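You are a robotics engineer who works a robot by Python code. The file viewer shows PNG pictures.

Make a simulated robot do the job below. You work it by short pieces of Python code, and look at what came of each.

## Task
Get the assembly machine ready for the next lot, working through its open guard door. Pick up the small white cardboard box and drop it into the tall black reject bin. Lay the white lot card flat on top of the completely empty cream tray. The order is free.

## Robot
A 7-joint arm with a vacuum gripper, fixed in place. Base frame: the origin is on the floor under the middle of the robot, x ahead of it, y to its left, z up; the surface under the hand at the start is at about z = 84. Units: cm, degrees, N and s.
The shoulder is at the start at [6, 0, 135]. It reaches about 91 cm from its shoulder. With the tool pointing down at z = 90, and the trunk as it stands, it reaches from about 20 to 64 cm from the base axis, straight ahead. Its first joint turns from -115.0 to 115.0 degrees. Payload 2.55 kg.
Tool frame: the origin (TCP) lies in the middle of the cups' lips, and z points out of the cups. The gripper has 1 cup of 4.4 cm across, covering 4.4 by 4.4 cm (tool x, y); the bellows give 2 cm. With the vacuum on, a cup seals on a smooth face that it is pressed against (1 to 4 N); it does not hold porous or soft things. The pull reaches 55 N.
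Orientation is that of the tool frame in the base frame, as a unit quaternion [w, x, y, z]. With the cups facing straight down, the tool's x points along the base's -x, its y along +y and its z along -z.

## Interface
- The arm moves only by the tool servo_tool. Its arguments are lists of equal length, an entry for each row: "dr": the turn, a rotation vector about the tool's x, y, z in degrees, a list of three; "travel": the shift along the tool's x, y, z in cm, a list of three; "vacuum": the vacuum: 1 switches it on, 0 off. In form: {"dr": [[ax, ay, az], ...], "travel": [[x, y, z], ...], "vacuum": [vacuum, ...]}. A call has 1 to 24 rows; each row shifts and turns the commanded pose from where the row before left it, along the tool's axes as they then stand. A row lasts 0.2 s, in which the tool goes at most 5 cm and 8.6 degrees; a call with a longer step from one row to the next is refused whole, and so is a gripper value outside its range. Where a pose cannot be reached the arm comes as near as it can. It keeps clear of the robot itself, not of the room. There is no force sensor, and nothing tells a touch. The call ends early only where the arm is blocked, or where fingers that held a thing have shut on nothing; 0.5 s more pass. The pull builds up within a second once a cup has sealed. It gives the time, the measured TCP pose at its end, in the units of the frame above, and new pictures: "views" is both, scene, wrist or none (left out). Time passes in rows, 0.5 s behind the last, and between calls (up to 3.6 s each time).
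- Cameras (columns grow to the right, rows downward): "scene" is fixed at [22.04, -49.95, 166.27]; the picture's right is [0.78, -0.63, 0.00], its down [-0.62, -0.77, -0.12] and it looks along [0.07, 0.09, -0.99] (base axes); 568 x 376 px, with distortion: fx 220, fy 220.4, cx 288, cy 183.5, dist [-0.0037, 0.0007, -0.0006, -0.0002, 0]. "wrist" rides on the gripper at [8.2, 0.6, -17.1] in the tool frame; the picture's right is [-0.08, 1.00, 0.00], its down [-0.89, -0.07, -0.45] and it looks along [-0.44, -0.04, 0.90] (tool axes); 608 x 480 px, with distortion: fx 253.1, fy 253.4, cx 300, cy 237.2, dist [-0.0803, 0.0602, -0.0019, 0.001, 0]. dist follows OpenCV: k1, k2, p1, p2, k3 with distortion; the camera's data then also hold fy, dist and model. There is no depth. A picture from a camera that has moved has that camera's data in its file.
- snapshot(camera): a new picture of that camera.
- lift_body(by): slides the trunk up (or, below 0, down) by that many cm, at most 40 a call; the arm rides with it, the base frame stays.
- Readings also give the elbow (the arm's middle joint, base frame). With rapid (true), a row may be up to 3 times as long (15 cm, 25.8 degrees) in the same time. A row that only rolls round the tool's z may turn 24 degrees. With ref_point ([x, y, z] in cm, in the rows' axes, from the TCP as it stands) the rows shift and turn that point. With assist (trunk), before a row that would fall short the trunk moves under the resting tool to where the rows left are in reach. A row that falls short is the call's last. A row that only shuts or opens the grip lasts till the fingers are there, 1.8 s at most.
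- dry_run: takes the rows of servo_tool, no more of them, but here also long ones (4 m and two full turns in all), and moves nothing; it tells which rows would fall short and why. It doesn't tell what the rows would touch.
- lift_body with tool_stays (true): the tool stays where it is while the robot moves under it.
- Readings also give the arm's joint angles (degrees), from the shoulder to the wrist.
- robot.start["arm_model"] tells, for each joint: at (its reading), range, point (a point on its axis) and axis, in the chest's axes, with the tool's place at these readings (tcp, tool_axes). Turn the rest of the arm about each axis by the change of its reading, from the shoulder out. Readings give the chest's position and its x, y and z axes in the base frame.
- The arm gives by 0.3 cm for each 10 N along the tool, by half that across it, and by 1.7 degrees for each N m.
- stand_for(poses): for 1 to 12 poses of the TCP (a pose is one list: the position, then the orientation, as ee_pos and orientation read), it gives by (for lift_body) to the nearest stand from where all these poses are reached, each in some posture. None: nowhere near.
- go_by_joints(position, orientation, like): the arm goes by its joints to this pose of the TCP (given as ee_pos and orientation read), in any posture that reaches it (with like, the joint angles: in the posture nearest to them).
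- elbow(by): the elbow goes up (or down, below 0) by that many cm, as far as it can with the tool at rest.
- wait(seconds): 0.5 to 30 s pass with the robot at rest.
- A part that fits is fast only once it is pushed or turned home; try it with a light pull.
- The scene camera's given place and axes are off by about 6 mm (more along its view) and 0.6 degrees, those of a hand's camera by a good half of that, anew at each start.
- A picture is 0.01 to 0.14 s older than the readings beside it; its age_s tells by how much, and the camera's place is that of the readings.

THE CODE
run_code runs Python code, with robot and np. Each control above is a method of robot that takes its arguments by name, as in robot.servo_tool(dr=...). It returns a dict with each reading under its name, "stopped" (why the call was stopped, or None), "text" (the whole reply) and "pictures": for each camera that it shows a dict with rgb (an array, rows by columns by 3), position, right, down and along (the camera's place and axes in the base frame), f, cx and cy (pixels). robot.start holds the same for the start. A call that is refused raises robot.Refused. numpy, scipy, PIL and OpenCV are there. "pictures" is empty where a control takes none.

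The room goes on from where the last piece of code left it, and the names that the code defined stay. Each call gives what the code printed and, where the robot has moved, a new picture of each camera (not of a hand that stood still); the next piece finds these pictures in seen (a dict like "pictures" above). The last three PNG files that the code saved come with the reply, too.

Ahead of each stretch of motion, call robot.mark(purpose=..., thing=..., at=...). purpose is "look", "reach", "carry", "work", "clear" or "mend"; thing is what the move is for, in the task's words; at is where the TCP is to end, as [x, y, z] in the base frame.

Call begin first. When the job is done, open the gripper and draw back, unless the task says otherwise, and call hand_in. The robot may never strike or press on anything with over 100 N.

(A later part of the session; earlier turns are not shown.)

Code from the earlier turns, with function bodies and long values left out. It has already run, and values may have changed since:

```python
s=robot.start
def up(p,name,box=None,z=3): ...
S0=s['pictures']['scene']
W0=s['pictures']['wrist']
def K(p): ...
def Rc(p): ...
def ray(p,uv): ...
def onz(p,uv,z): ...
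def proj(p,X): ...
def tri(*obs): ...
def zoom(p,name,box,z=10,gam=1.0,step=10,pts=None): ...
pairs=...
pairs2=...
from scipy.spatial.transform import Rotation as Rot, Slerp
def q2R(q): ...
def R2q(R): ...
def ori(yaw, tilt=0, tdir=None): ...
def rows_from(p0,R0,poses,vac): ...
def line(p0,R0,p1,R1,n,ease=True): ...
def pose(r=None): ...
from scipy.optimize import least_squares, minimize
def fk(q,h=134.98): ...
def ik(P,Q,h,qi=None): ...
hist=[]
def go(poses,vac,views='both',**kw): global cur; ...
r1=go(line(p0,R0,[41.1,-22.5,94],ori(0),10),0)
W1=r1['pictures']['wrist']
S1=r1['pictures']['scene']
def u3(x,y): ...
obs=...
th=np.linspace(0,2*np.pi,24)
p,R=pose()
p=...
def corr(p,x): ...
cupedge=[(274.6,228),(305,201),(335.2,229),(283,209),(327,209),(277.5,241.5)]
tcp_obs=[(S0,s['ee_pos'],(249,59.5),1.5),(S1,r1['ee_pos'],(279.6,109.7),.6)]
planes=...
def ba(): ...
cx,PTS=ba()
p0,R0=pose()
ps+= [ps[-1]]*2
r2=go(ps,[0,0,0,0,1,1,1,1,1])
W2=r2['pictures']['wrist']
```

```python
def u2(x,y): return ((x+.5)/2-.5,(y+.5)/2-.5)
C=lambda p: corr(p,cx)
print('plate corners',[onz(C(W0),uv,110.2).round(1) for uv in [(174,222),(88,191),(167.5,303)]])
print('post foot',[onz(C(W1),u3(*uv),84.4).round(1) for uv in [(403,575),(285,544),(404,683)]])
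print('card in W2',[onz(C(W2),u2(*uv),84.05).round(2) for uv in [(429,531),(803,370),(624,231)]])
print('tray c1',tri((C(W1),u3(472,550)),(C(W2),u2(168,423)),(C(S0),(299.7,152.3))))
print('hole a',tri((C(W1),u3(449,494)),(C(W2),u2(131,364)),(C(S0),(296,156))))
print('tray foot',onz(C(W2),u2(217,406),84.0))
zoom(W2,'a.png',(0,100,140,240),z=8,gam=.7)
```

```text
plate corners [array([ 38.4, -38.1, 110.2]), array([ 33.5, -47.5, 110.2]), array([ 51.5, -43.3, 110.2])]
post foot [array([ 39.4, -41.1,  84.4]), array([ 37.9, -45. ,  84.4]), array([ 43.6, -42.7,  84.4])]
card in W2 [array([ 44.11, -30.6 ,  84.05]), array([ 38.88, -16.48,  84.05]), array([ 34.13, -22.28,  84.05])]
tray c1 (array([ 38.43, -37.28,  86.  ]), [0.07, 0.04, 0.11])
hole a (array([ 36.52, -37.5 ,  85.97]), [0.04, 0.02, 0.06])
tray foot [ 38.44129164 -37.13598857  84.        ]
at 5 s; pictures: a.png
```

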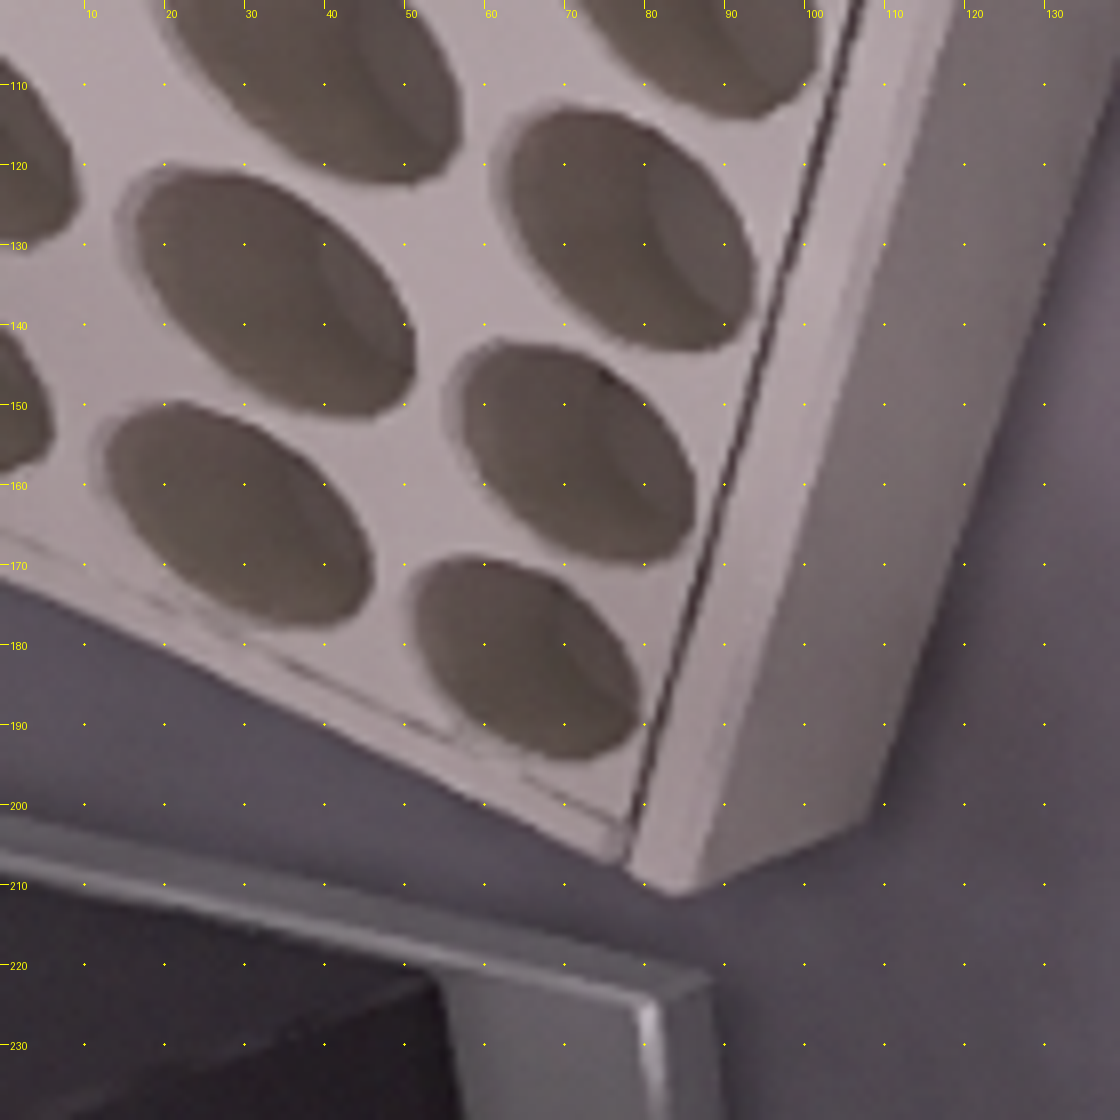

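```python
robot.mark(purpose='carry',thing='white lot card',at=[26.2,-42.05,86.2])
p0,R0=pose()
r3=go(line(p0,R0,[41.3,-23.4,92.5],ori(0),5),1)
W3=r3['pictures']['wrist'];W3['kind']='w'
```

```text
time_s: 6.9
ee_pos: [40.89, -23.42, 91.36]
orientation: [0.011, 0.003, 1.0, 0.002]
joint angles: [34.6, 52.4, 13.6, 95.8, 3.3, 17.4, -37.5]
elbow: [29.14, -16.27, 147.69]
joints allow a turn about the tool's z of: [210.0, -130.0]
trunk travel left (down, up): [-90.2, 8.8]
chest position: [0.05, -0.11, 134.93]
chest axes: [[1.0, 0.0, -0.0009], [0.0, 1.0, 0.0001], [0.0009, -0.0001, 1.0]]
at 7 s; pictures: scene, wrist
```

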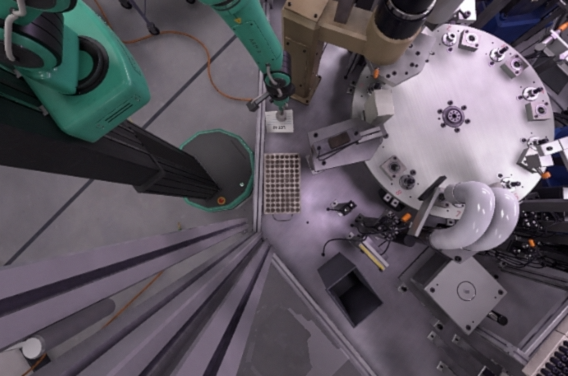

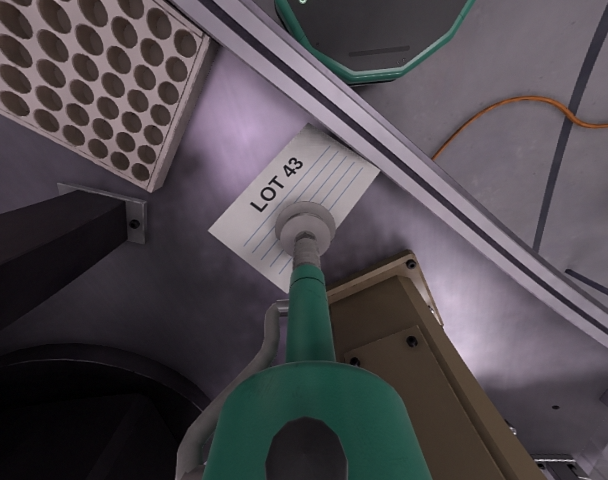

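```python
S3=seen['scene'];S3['kind']='s';W3b=seen['wrist'];W3b['kind']='w'
zoom(W3,'a.png',(190,70,430,310),z=5,gam=.7)
zoom(W3b,'b.png',(190,70,430,310),z=5,gam=.7)
zoom(S3,'c.png',(235,70,325,160),z=12,gam=.7)
```

```text
at 7 s; pictures: a.png, b.png, c.png
```

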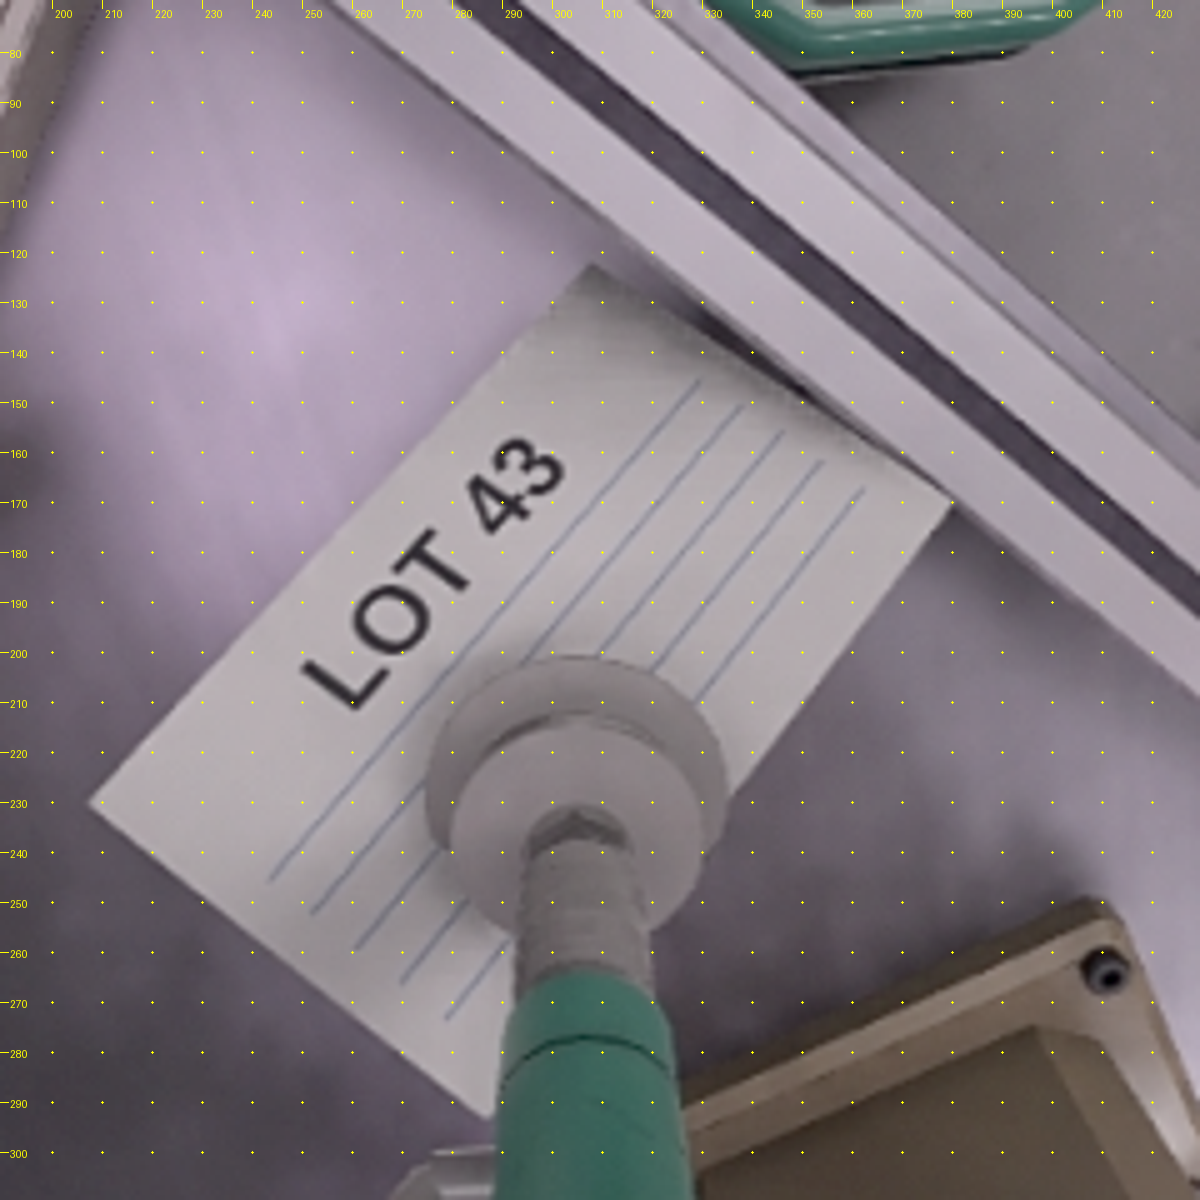

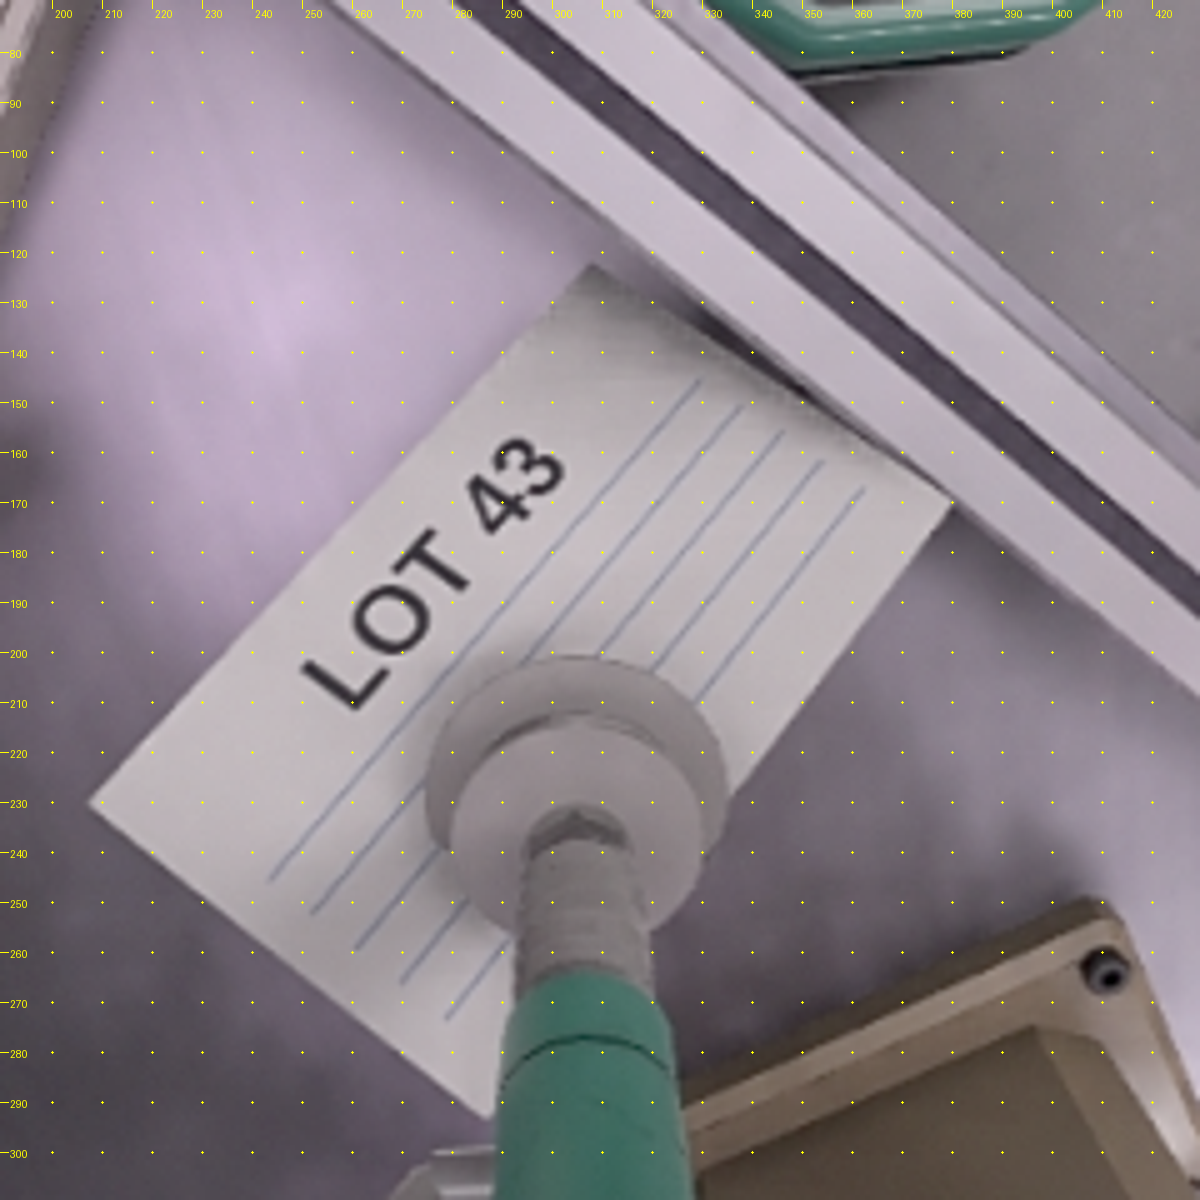

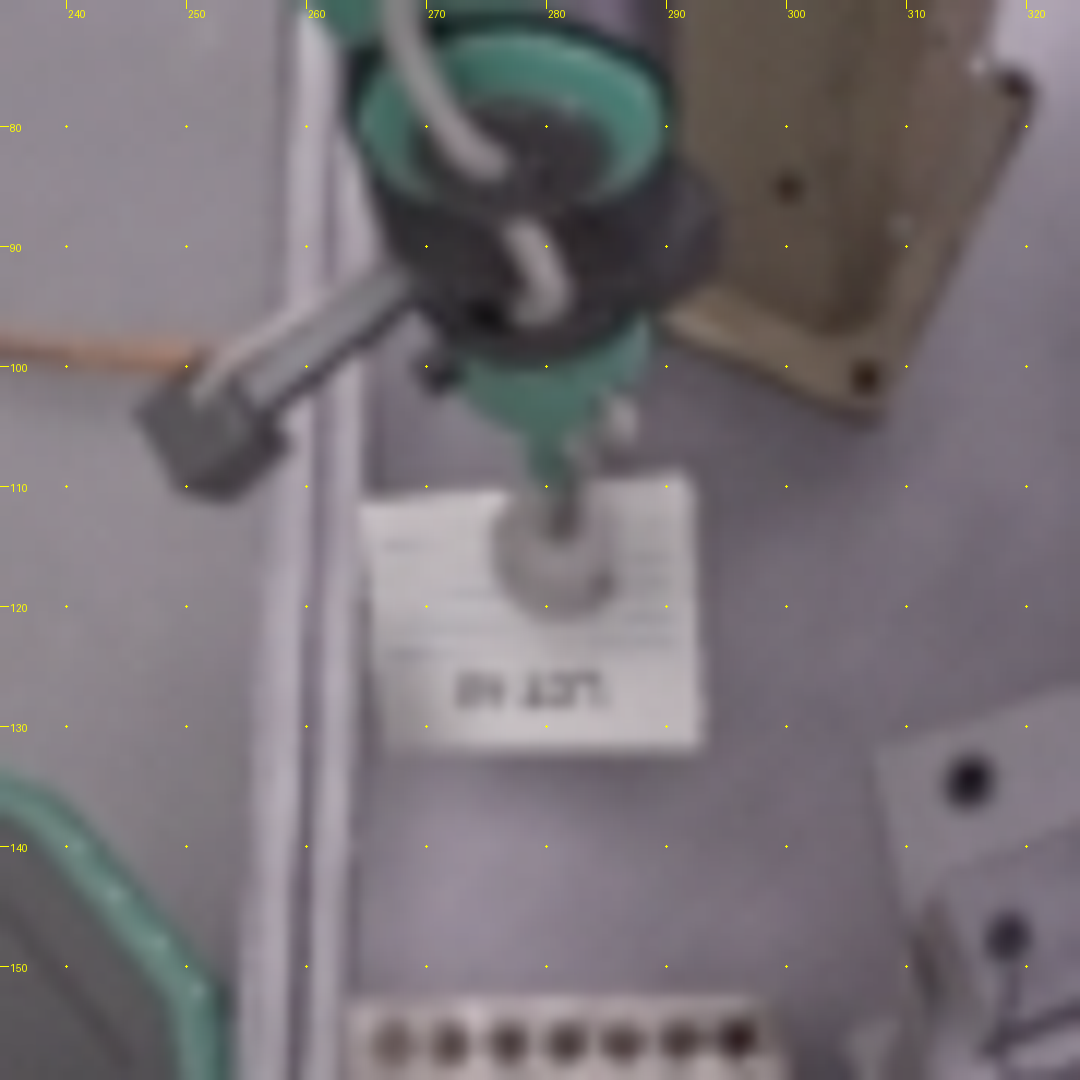

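```python
cw=C(W3);cs=C(S3)
print('c1',tri((cw,(207,230)),(cs,(293,132))))
print('c3',tri((cw,(380.3,170)),(cs,(264.7,111.3))))
print('c4',tri((cw,(307.5,122)),(cs,(266.3,132.5))))
def cardfit(ob,x0,L=12.7,Wd=7.55):
    loc={'c1':[L/2,-Wd/2,0],'c2':[L/2,Wd/2,0],'c3':[-L/2,Wd/2,0],'c4':[-L/2,-Wd/2,0]}
    def f(x):
        R=Rot.from_rotvec(x[3:]); return np.concatenate([proj(p,x[:3]+R.apply(loc[k]))[0]-uv for p,k,uv in ob])
    r=least_squares(f,x0);R=Rot.from_rotvec(r.x[3:])
    print('centre',r.x[:3].round(2),'normal',R.apply([0,0,1]).round(3),'long',R.apply([1,0,0]).round(3),'res',r.fun.round(1))
    for k in loc: print(k,(r.x[:3]+R.apply(loc[k])).round(2))
    return r.x[:3],R
cc,cR=cardfit([(cw,'c1',(207,230)),(cw,'c3',(380.3,170)),(cw,'c4',(307.5,122)),(cs,'c1',(293,132)),(cs,'c3',(264.7,111.3)),(cs,'c4',(266.3,132.5)),(cs,'c2',(292,109))],[41,-23,89,0,0,-.7])
print('tcp in card',cR.inv().apply(np.array(r3['ee_pos'])-cc))
# sill inner top edge
for z in (86,87,88,89):
    n=np.array([np.cos(np.radians(-38.5)),np.sin(np.radians(-38.5)),0])
    print(z,[round(onz(p,uv,z)@n,2) for p,uv in [(cw,(380,170)),(cw,(310,120)),(C(W0),(325,169.5)),(C(W0),(296,149)),(C(W1),(361,163)),(C(W1),(310,122)),(C(S0),(264.8,110)),(C(S0),(263.8,132))]])
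print('card at rest',[PTS[k]@n for k in ('card c3','card c4')])
```

```text
c1 (array([ 40.34, -30.86,  90.91]), [0.02, 0.02])
c3 (array([ 37.94, -16.98,  87.2 ]), [0.02, 0.02])
c4 (array([ 33.96, -22.54,  83.3 ]), [0.07, 0.07])
centre [ 39.16 -23.84  88.89] normal [-0.686  0.109  0.72 ] long [ 0.497 -0.652  0.573] res [-0.1  0.2 -0.3 -0.2  0.5 -0.  -0.1 -0.2  0.1  0.2  0.1 -0.6 -0.1  0.4]
c1 [ 40.31 -30.82  91.04]
c2 [ 44.33 -25.15  94.01]
c3 [ 38.02 -16.87  86.73]
c4 [ 34.   -22.53  83.77]
tcp in card [1.99911627 2.20679469 0.64280632]
86 [np.float64(40.27), np.float64(40.38), np.float64(40.31), np.float64(40.27), np.float64(40.25), np.float64(40.03), np.float64(40.17), np.float64(39.85)]
87 [np.float64(40.26), np.float64(40.37), np.float64(40.2), np.float64(40.16), np.float64(40.24), np.float64(40.03), np.float64(40.28), np.float64(39.96)]
88 [np.float64(40.26), np.float64(40.36), np.float64(40.09), np.float64(40.05), np.float64(40.23), np.float64(40.03), np.float64(40.38), np.float64(40.07)]
89 [np.float64(40.25), np.float64(40.35), np.float64(39.98), np.float64(39.94), np.float64(40.23), np.float64(40.03), np.float64(40.48), np.float64(40.18)]
card at rest [np.float64(40.45257820333946), np.float64(40.448627582430625)]
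at 7 s; pictures: none, as the robot has not moved
```

```python
a=robot.snapshot(camera='wrist');print(a['text'])
Wx=a['pictures']['wrist'];Wx['kind']='w'
print(Wx['position'],W3['position'],W3b['position'],Wx['age_s'],W3['age_s'],W3b['age_s'],S3['age_s'])
zoom(Wx,'a.png',(190,70,430,310),z=5,gam=.7)
zoom(W2,'b.png',(190,70,430,310),z=5,gam=.7)
```

```text
taken
[ 32.19 -22.79 108.32] [ 32.19 -22.79 108.32] [ 32.19 -22.79 108.32] 0.038 0.038 0.038 0.056
at 7 s; pictures: a.png, b.png
```

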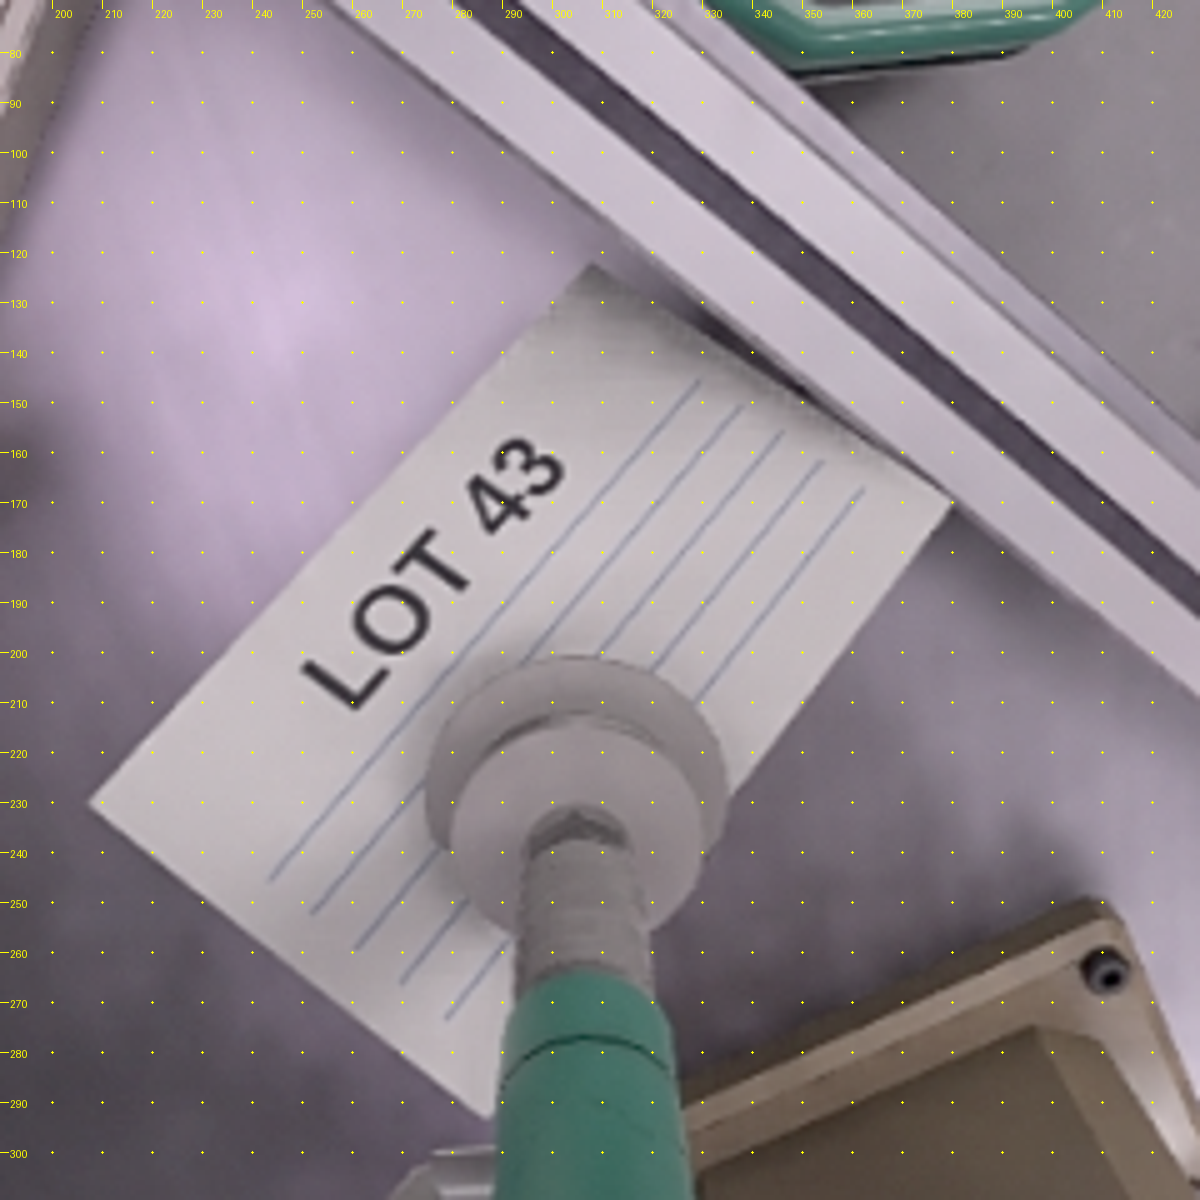

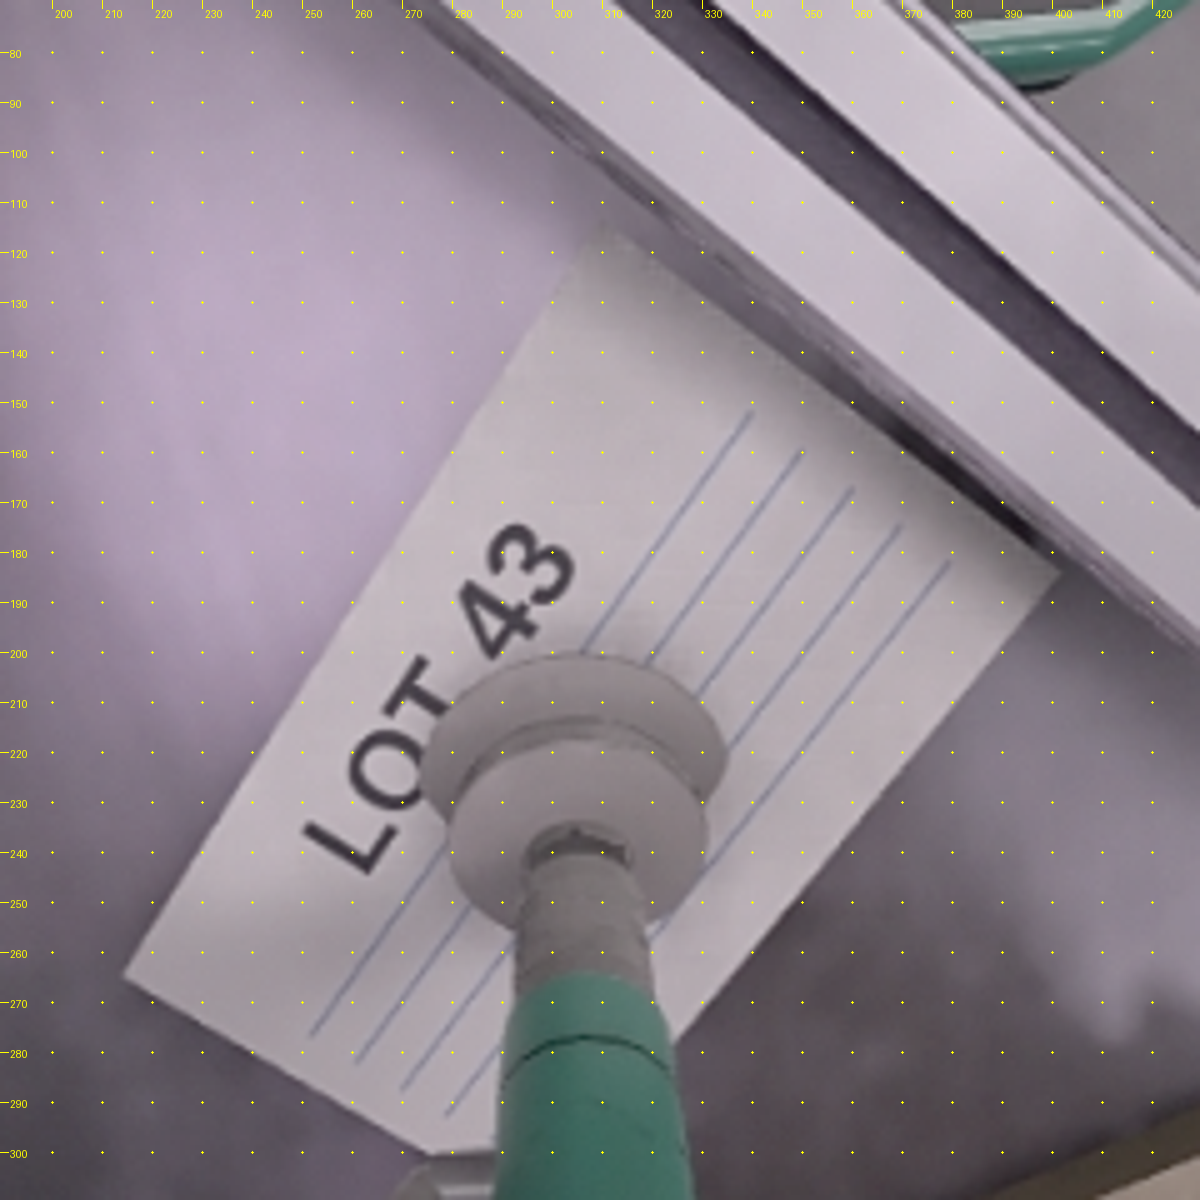

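```python
cur=robot.wait(seconds=0.5);print(cur['text'])
```

```text
time_s: 7.4
ee_pos: [40.9, -23.42, 91.35]
orientation: [0.01, 0.003, 1.0, 0.003]
joint angles: [34.6, 52.4, 13.6, 95.7, 3.3, 17.4, -37.4]
elbow: [29.32, -15.97, 147.43]
trunk travel left (down, up): [-90.2, 8.8]
chest position: [0.04, -0.11, 134.93]
chest axes: [[1.0, 0.0, -0.0009], [0.0, 1.0, 0.0001], [0.0009, -0.0001, 1.0]]
at 7 s; pictures: scene, wrist
```

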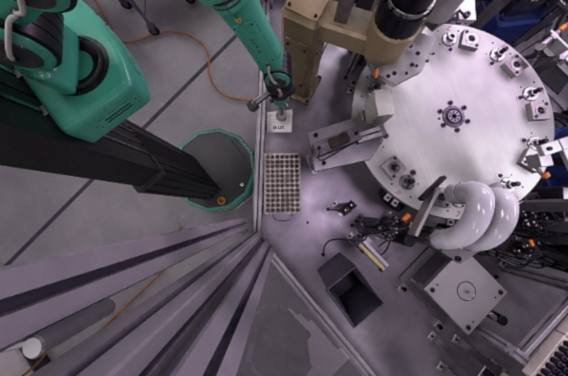

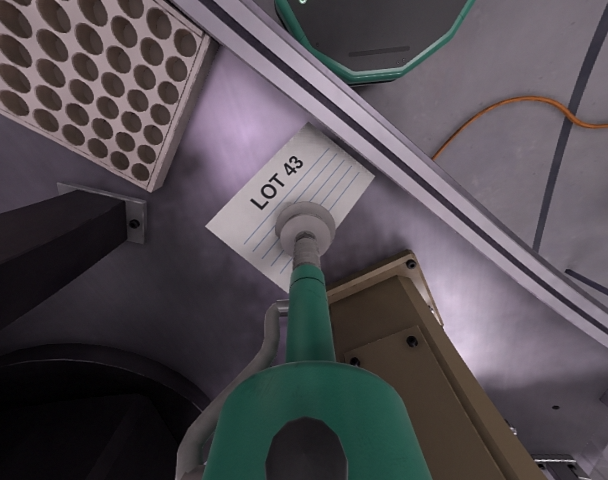

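```python
S4=seen['scene'];S4['kind']='s';W4=seen['wrist'];W4['kind']='w'
zoom(W4,'a.png',(190,100,400,310),z=6,gam=.7)
zoom(S4,'b.png',(245,90,315,150),z=14,gam=.7)
zoom(W4,'c.png',(280,100,340,160),z=16,gam=.6)
```

```text
at 7 s; pictures: a.png, b.png, c.png
```

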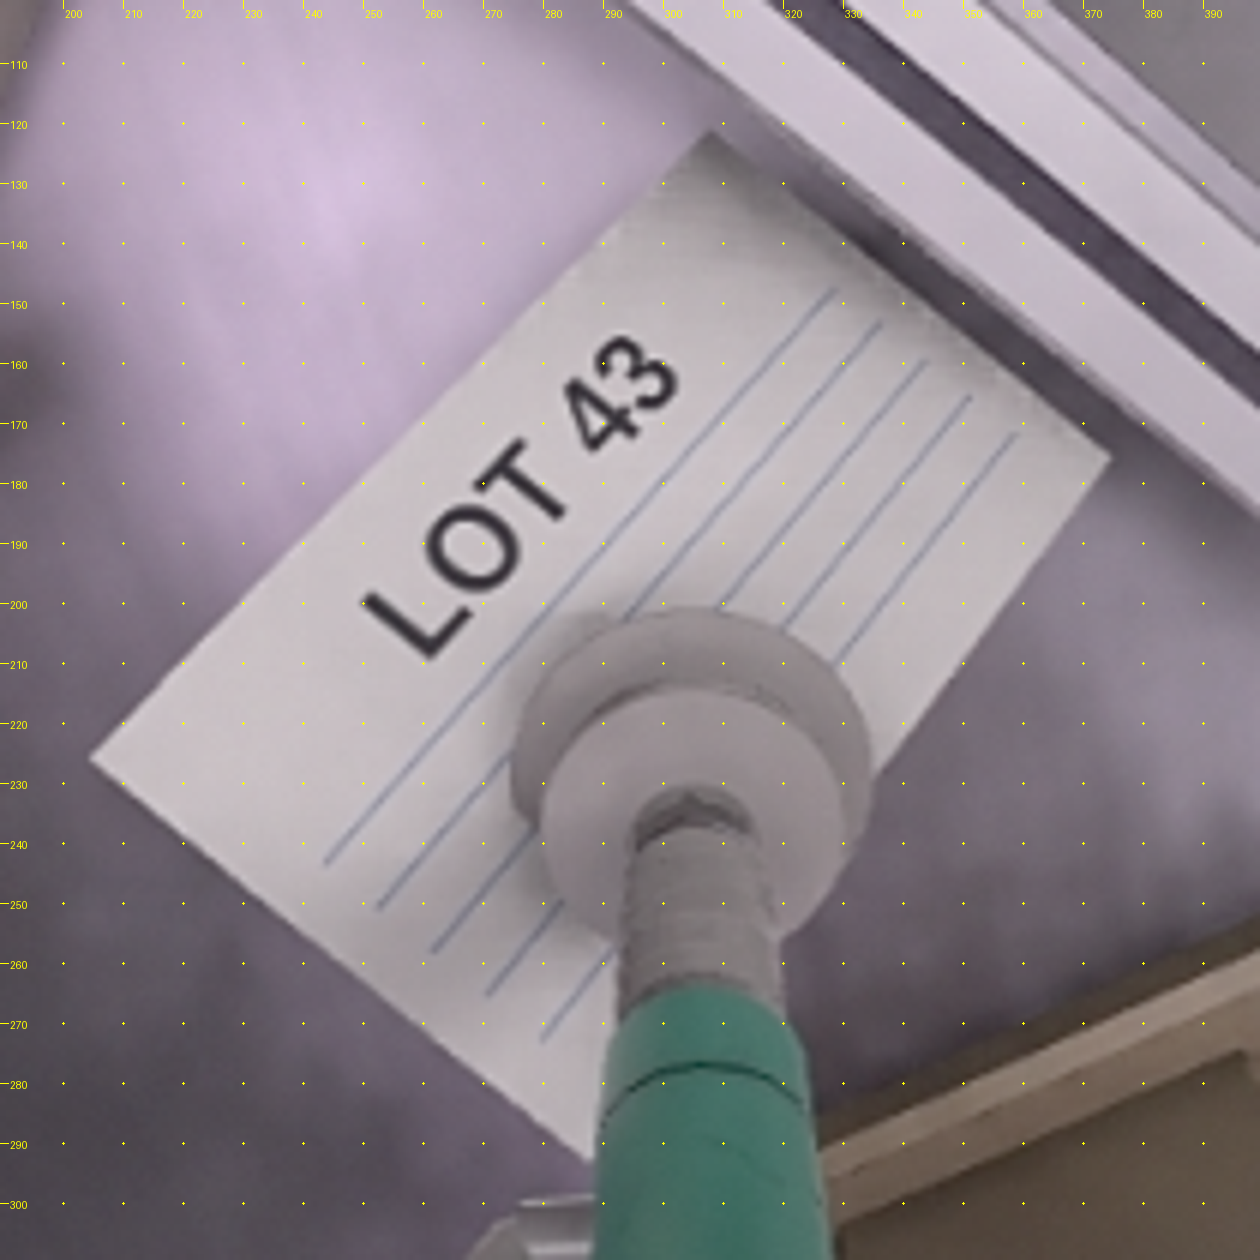

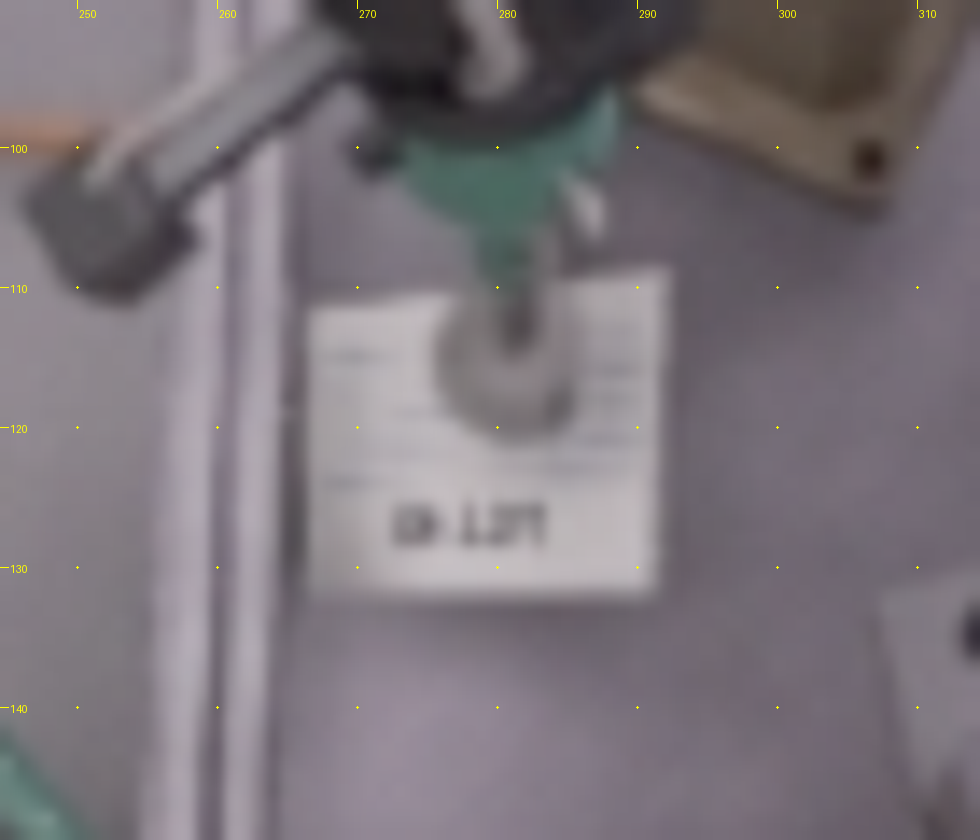

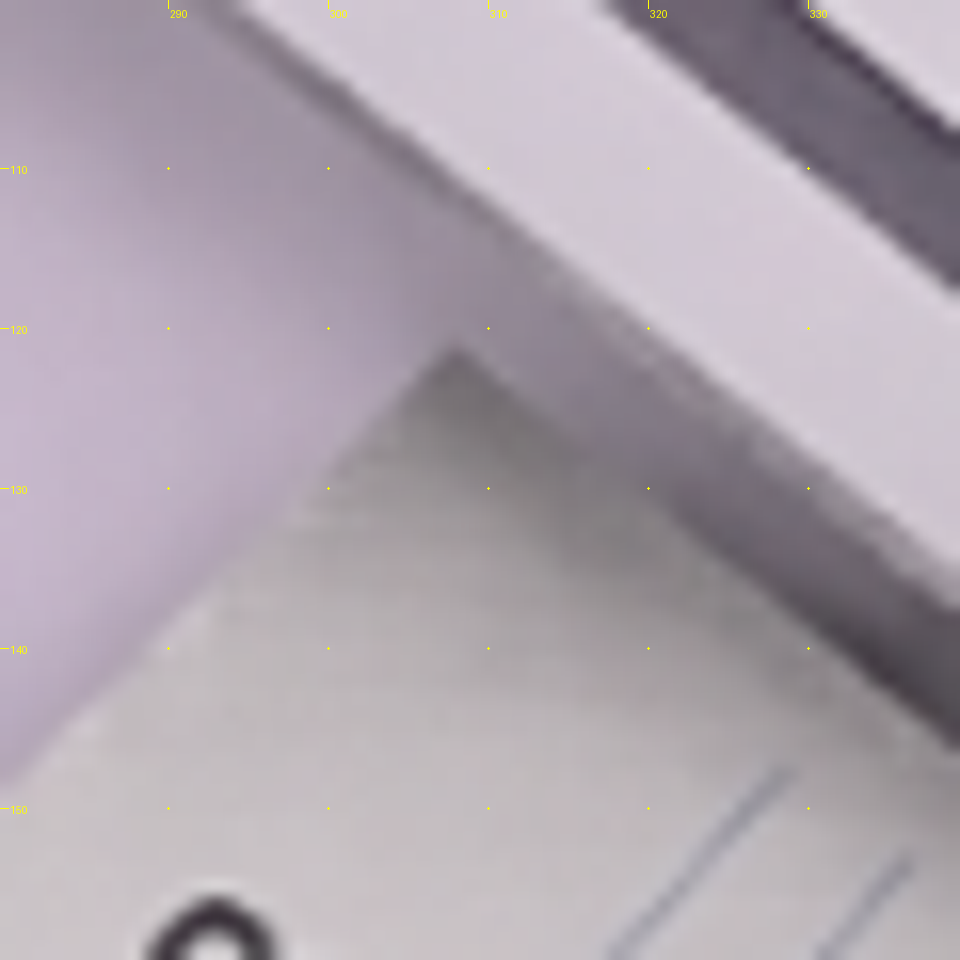

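```python
cc,cR=cardfit([(C(W4),'c1',(204.3,226)),(C(W4),'c3',(374.8,175.6)),(C(W4),'c4',(308,121)),(C(S4),'c1',(291.4,132)),(C(S4),'c3',(266.4,111.4)),(C(S4),'c4',(266.3,132.5)),(C(S4),'c2',(292.5,108.4))],[41,-23,89,0,0,-.7])
print('tcp in card',cR.inv().apply(np.array(cur['ee_pos'])-cc))
for r in (r1,r2,r3): print(fk(r['joint angles'])[0].round(2),r['ee_pos'])
CMD=[np.array([40.87,-23.47,91.37]),q2R([0.0105,0.002,1,0.002])]
def go(poses,vac,views='both',**kw):
    global cur
    a=rows_from(CMD[0],CMD[1],poses,vac)
    if views: a['views']=views
    cur=robot.servo_tool(**a,**kw); hist.append(cur); print(cur['text'])
    CMD[0],CMD[1]=np.array(poses[-1][0],float),poses[-1][1]
    if cur['stopped']: print('STOPPED',cur['stopped']); CMD[0],CMD[1]=pose()
    for k,p in cur['pictures'].items(): p['kind']=k[0]
    print('off',(np.array(cur['ee_pos'])-CMD[0]).round(2),(q2R(cur['orientation'])*CMD[1].inv()).as_rotvec(degrees=True).round(2))
    return cur
robot.mark(purpose='mend',thing='white lot card',at=[43.2,-25.0,87.5])
r5=go(line(*CMD,[43.2,-25.0,87.5],ori(0),6),1)
```

```text
centre [ 39.19 -23.83  88.82] normal [-0.63   0.266  0.73 ] long [ 0.453 -0.637  0.623] res [-0.   0.2 -0.  -0.1  0.1  0.  -0.2 -0.3  0.3  0.4 -0.  -0.5 -0.4  1. ]
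c1 [ 39.69 -30.61  91.72]
c2 [ 44.45 -25.15  93.84]
c3 [ 38.69 -17.05  85.93]
c4 [ 33.93 -22.51  83.8 ]
tcp in card [2.08892961 2.08645966 0.87906248]
[ 41.   -22.59  94.37] [41.0, -22.6, 94.21]
[ 41.59 -23.3   84.05] [41.55, -23.14, 84.09]
[ 40.72 -23.39  91.47] [40.89, -23.42, 91.36]
time_s: 8.9
ee_pos: [43.2, -24.93, 87.55]
orientation: [0.0, 0.002, 1.0, -0.001]
joint angles: [33.8, 62.3, 11.8, 84.9, -0.3, 21.0, -33.3]
elbow: [30.89, -16.82, 143.23]
joints allow a turn about the tool's z of: [200.0, -140.0]
trunk travel left (down, up): [-90.2, 8.8]
chest position: [0.08, -0.12, 134.93]
chest axes: [[1.0, 0.0, -0.0012], [0.0, 1.0, 0.0001], [0.0012, -0.0001, 1.0]]
off [0.   0.07 0.05] [-0.11 -0.   -0.23]
at 9 s; pictures: scene, wrist
```

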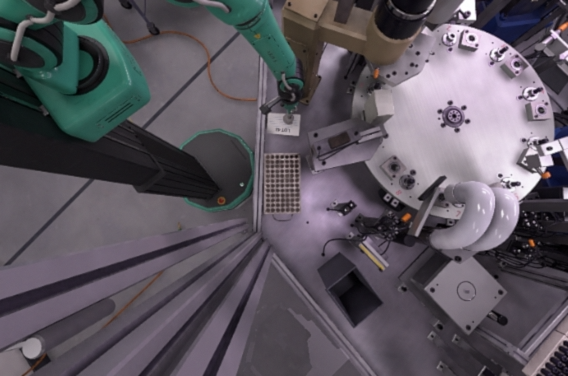

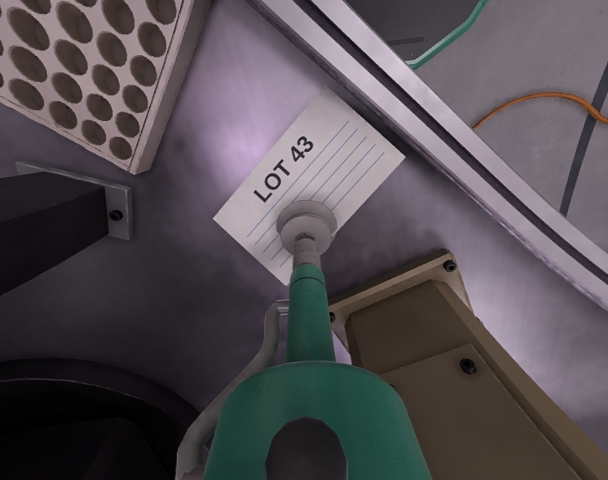

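```python
S5=r5['pictures']['scene'];W5=r5['pictures']['wrist']
zoom(W5,'a.png',(200,70,420,300),z=6,gam=.9)
zoom(S5,'b.png',(250,90,320,150),z=14,gam=.7)
```

```text
at 9 s; pictures: a.png, b.png
```

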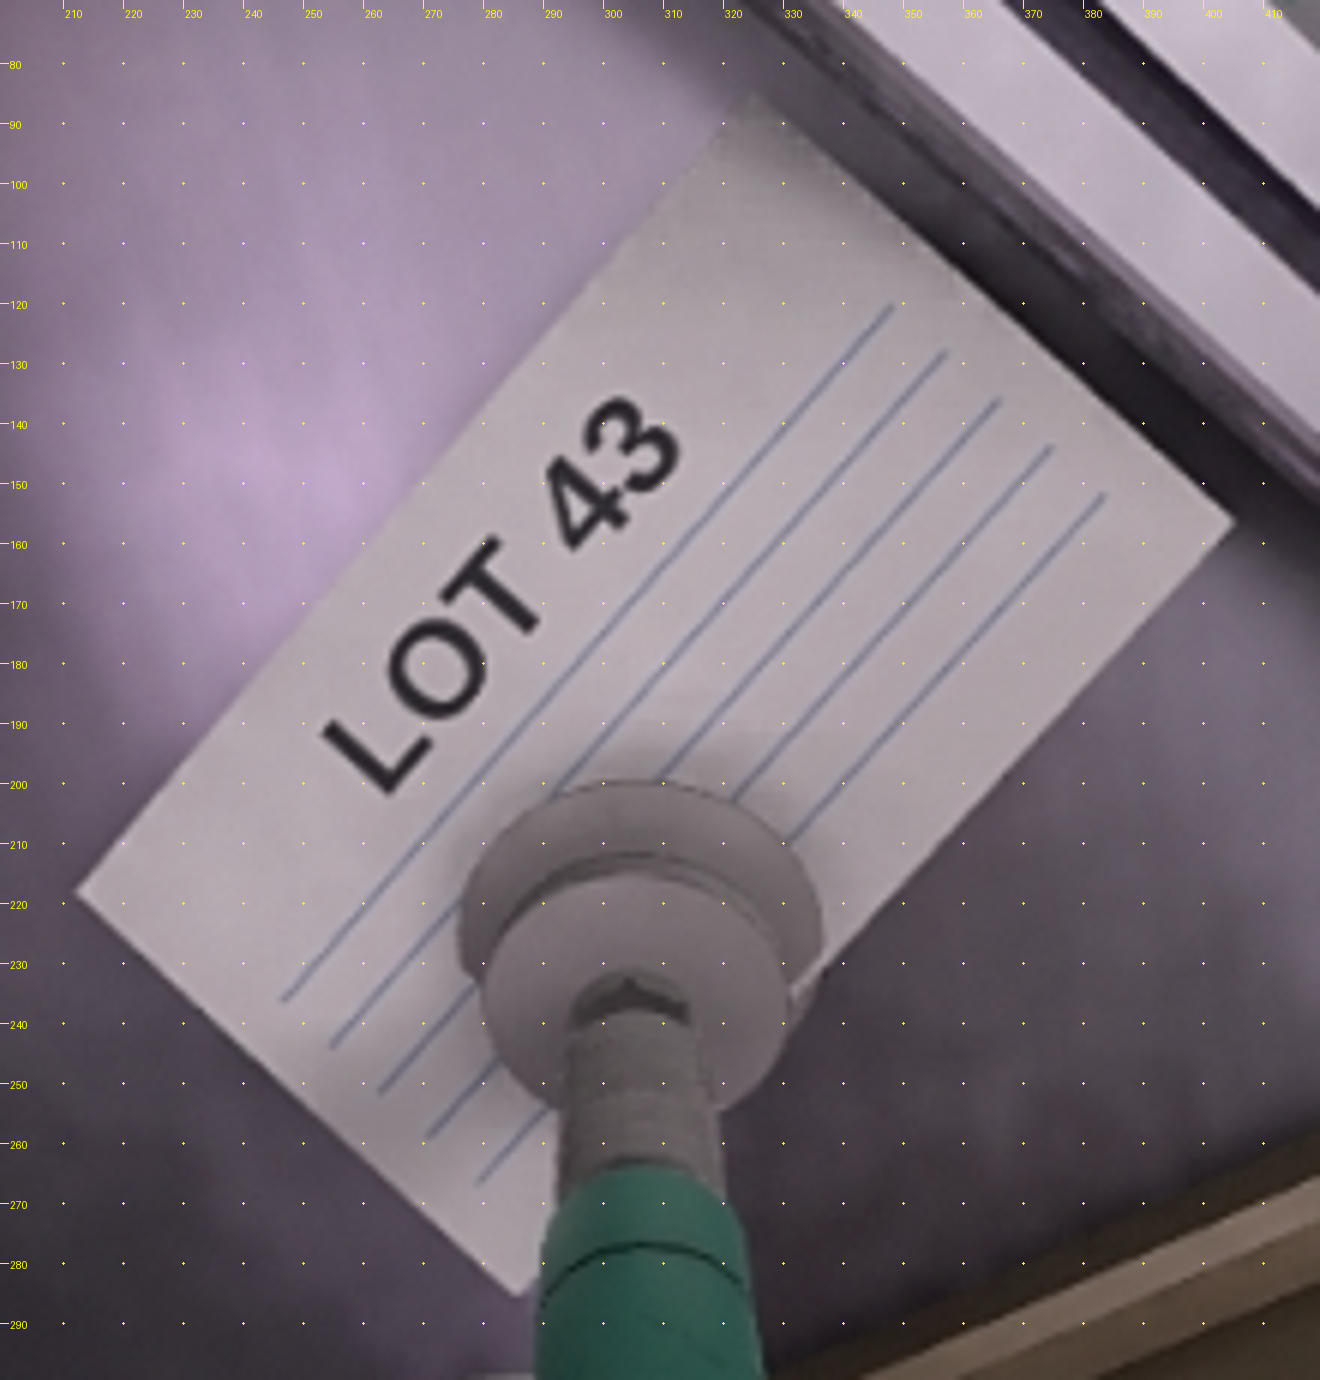

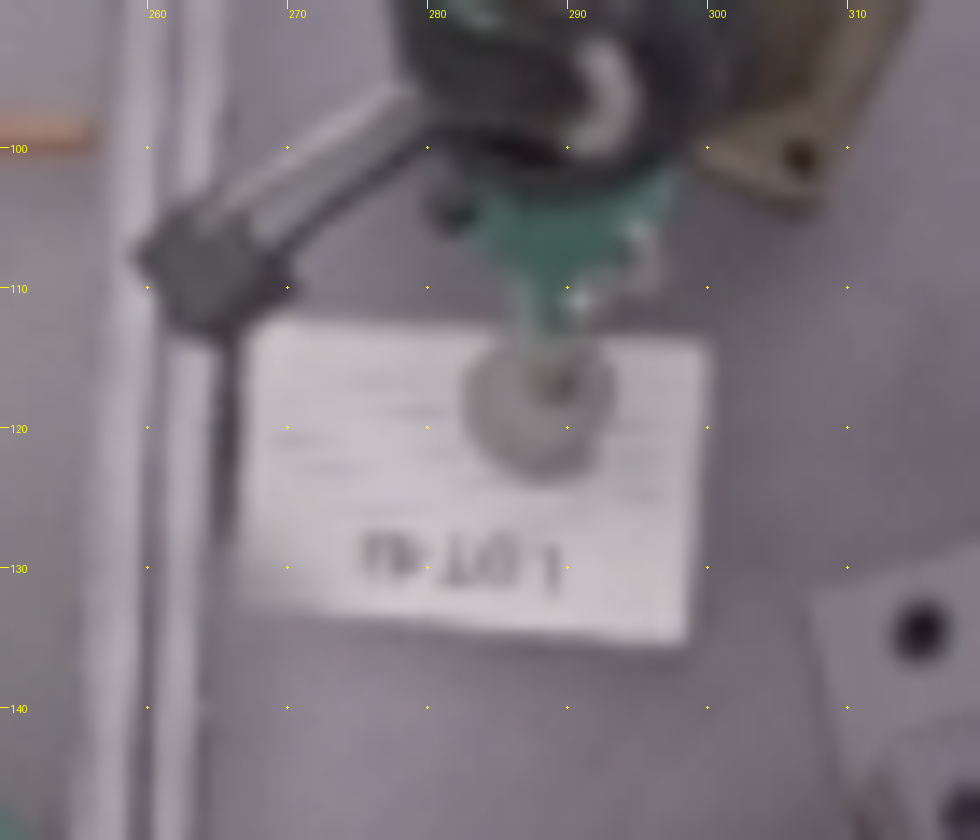

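```python
cc,cR=cardfit([(C(W5),'c1',(211.8,218)),(C(W5),'c2',(285.7,286)),(C(W5),'c3',(405.7,156.3)),(C(W5),'c4',(325.5,84.5)),(C(S5),'c1',(298.6,135.7)),(C(S5),'c3',(267.3,112)),(C(S5),'c4',(266,132.7)),(C(S5),'c2',(300.3,113.6))],[41,-23,87,0,0,-.7])
print('tcp in card',cR.inv().apply(np.array(cur['ee_pos'])-cc))
cc2,cR2=cardfit([(C(W2),'c1',(214,264.6)),(C(W2),'c3',(401.7,184.2)),(C(W2),'c4',(311,114.5))],[41.3,-23.3,84,0,0,-.7])
print('tcp in card',cR2.inv().apply(np.array(r2['ee_pos'])-cc2))
```

```text
centre [ 40.39 -24.72  86.28] normal [-0.37  -0.051  0.927] long [ 0.653 -0.725  0.221] res [ 0.2  0.4 -0.3  0.  -0.1 -0.1  0.3 -0.1 -0.6 -0.4  0.2  0.5  0.2  0.
 -0.4  0.8]
c1 [ 42.04 -31.92  86.55]
c2 [ 47.03 -26.73  88.83]
c3 [ 38.74 -17.53  86.02]
c4 [ 33.75 -22.72  83.74]
tcp in card [2.26235911 2.09594623 0.14352137]
centre [ 41.3  -23.44  84.31] normal [-0.14  -0.021  0.99 ] long [ 0.764 -0.638  0.095] res [-0.  0.  0. -0.  0.  0.]
c1 [ 43.78 -30.39  84.51]
c2 [ 48.53 -24.58  85.31]
c3 [ 38.83 -16.48  84.11]
c4 [ 34.07 -22.29  83.31]
tcp in card [-0.02091429  0.35924218 -0.25776348]
at 9 s; pictures: none, as the robot has not moved
```

```python
print('side bolts',tri((C(W1),u3(1019,1012)),(C(S0),(300,85))),PTS['tan side bolt2'],PTS['tan side bolt'])
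print('top plate',[onz(C(S0),uv,120.2).round(1) for uv in [(283,7.5),(316.5,21.5)]])
print('column shoulder',[onz(C(S0),uv,118.5).round(1) for uv in [(282,15),(313.5,30),(318,26)]])
zoom(S5,'a.png',(190,0,400,150),z=7,gam=.7)
```

```text
side bolts (array([ 51.99, -20.16,  94.35]), [0.01, 0.01]) [ 50.06964414 -15.57382648  94.15238284] [ 49.93196473 -15.68412546 111.36738366]
top plate [array([ 50.2, -13.7, 120.2]), array([ 54.1, -21.3, 120.2])]
column shoulder [array([ 49.8, -13.7, 118.5]), array([ 53.3, -21.5, 118.5]), array([ 54.8, -21.4, 118.5])]
at 9 s; pictures: a.png
```

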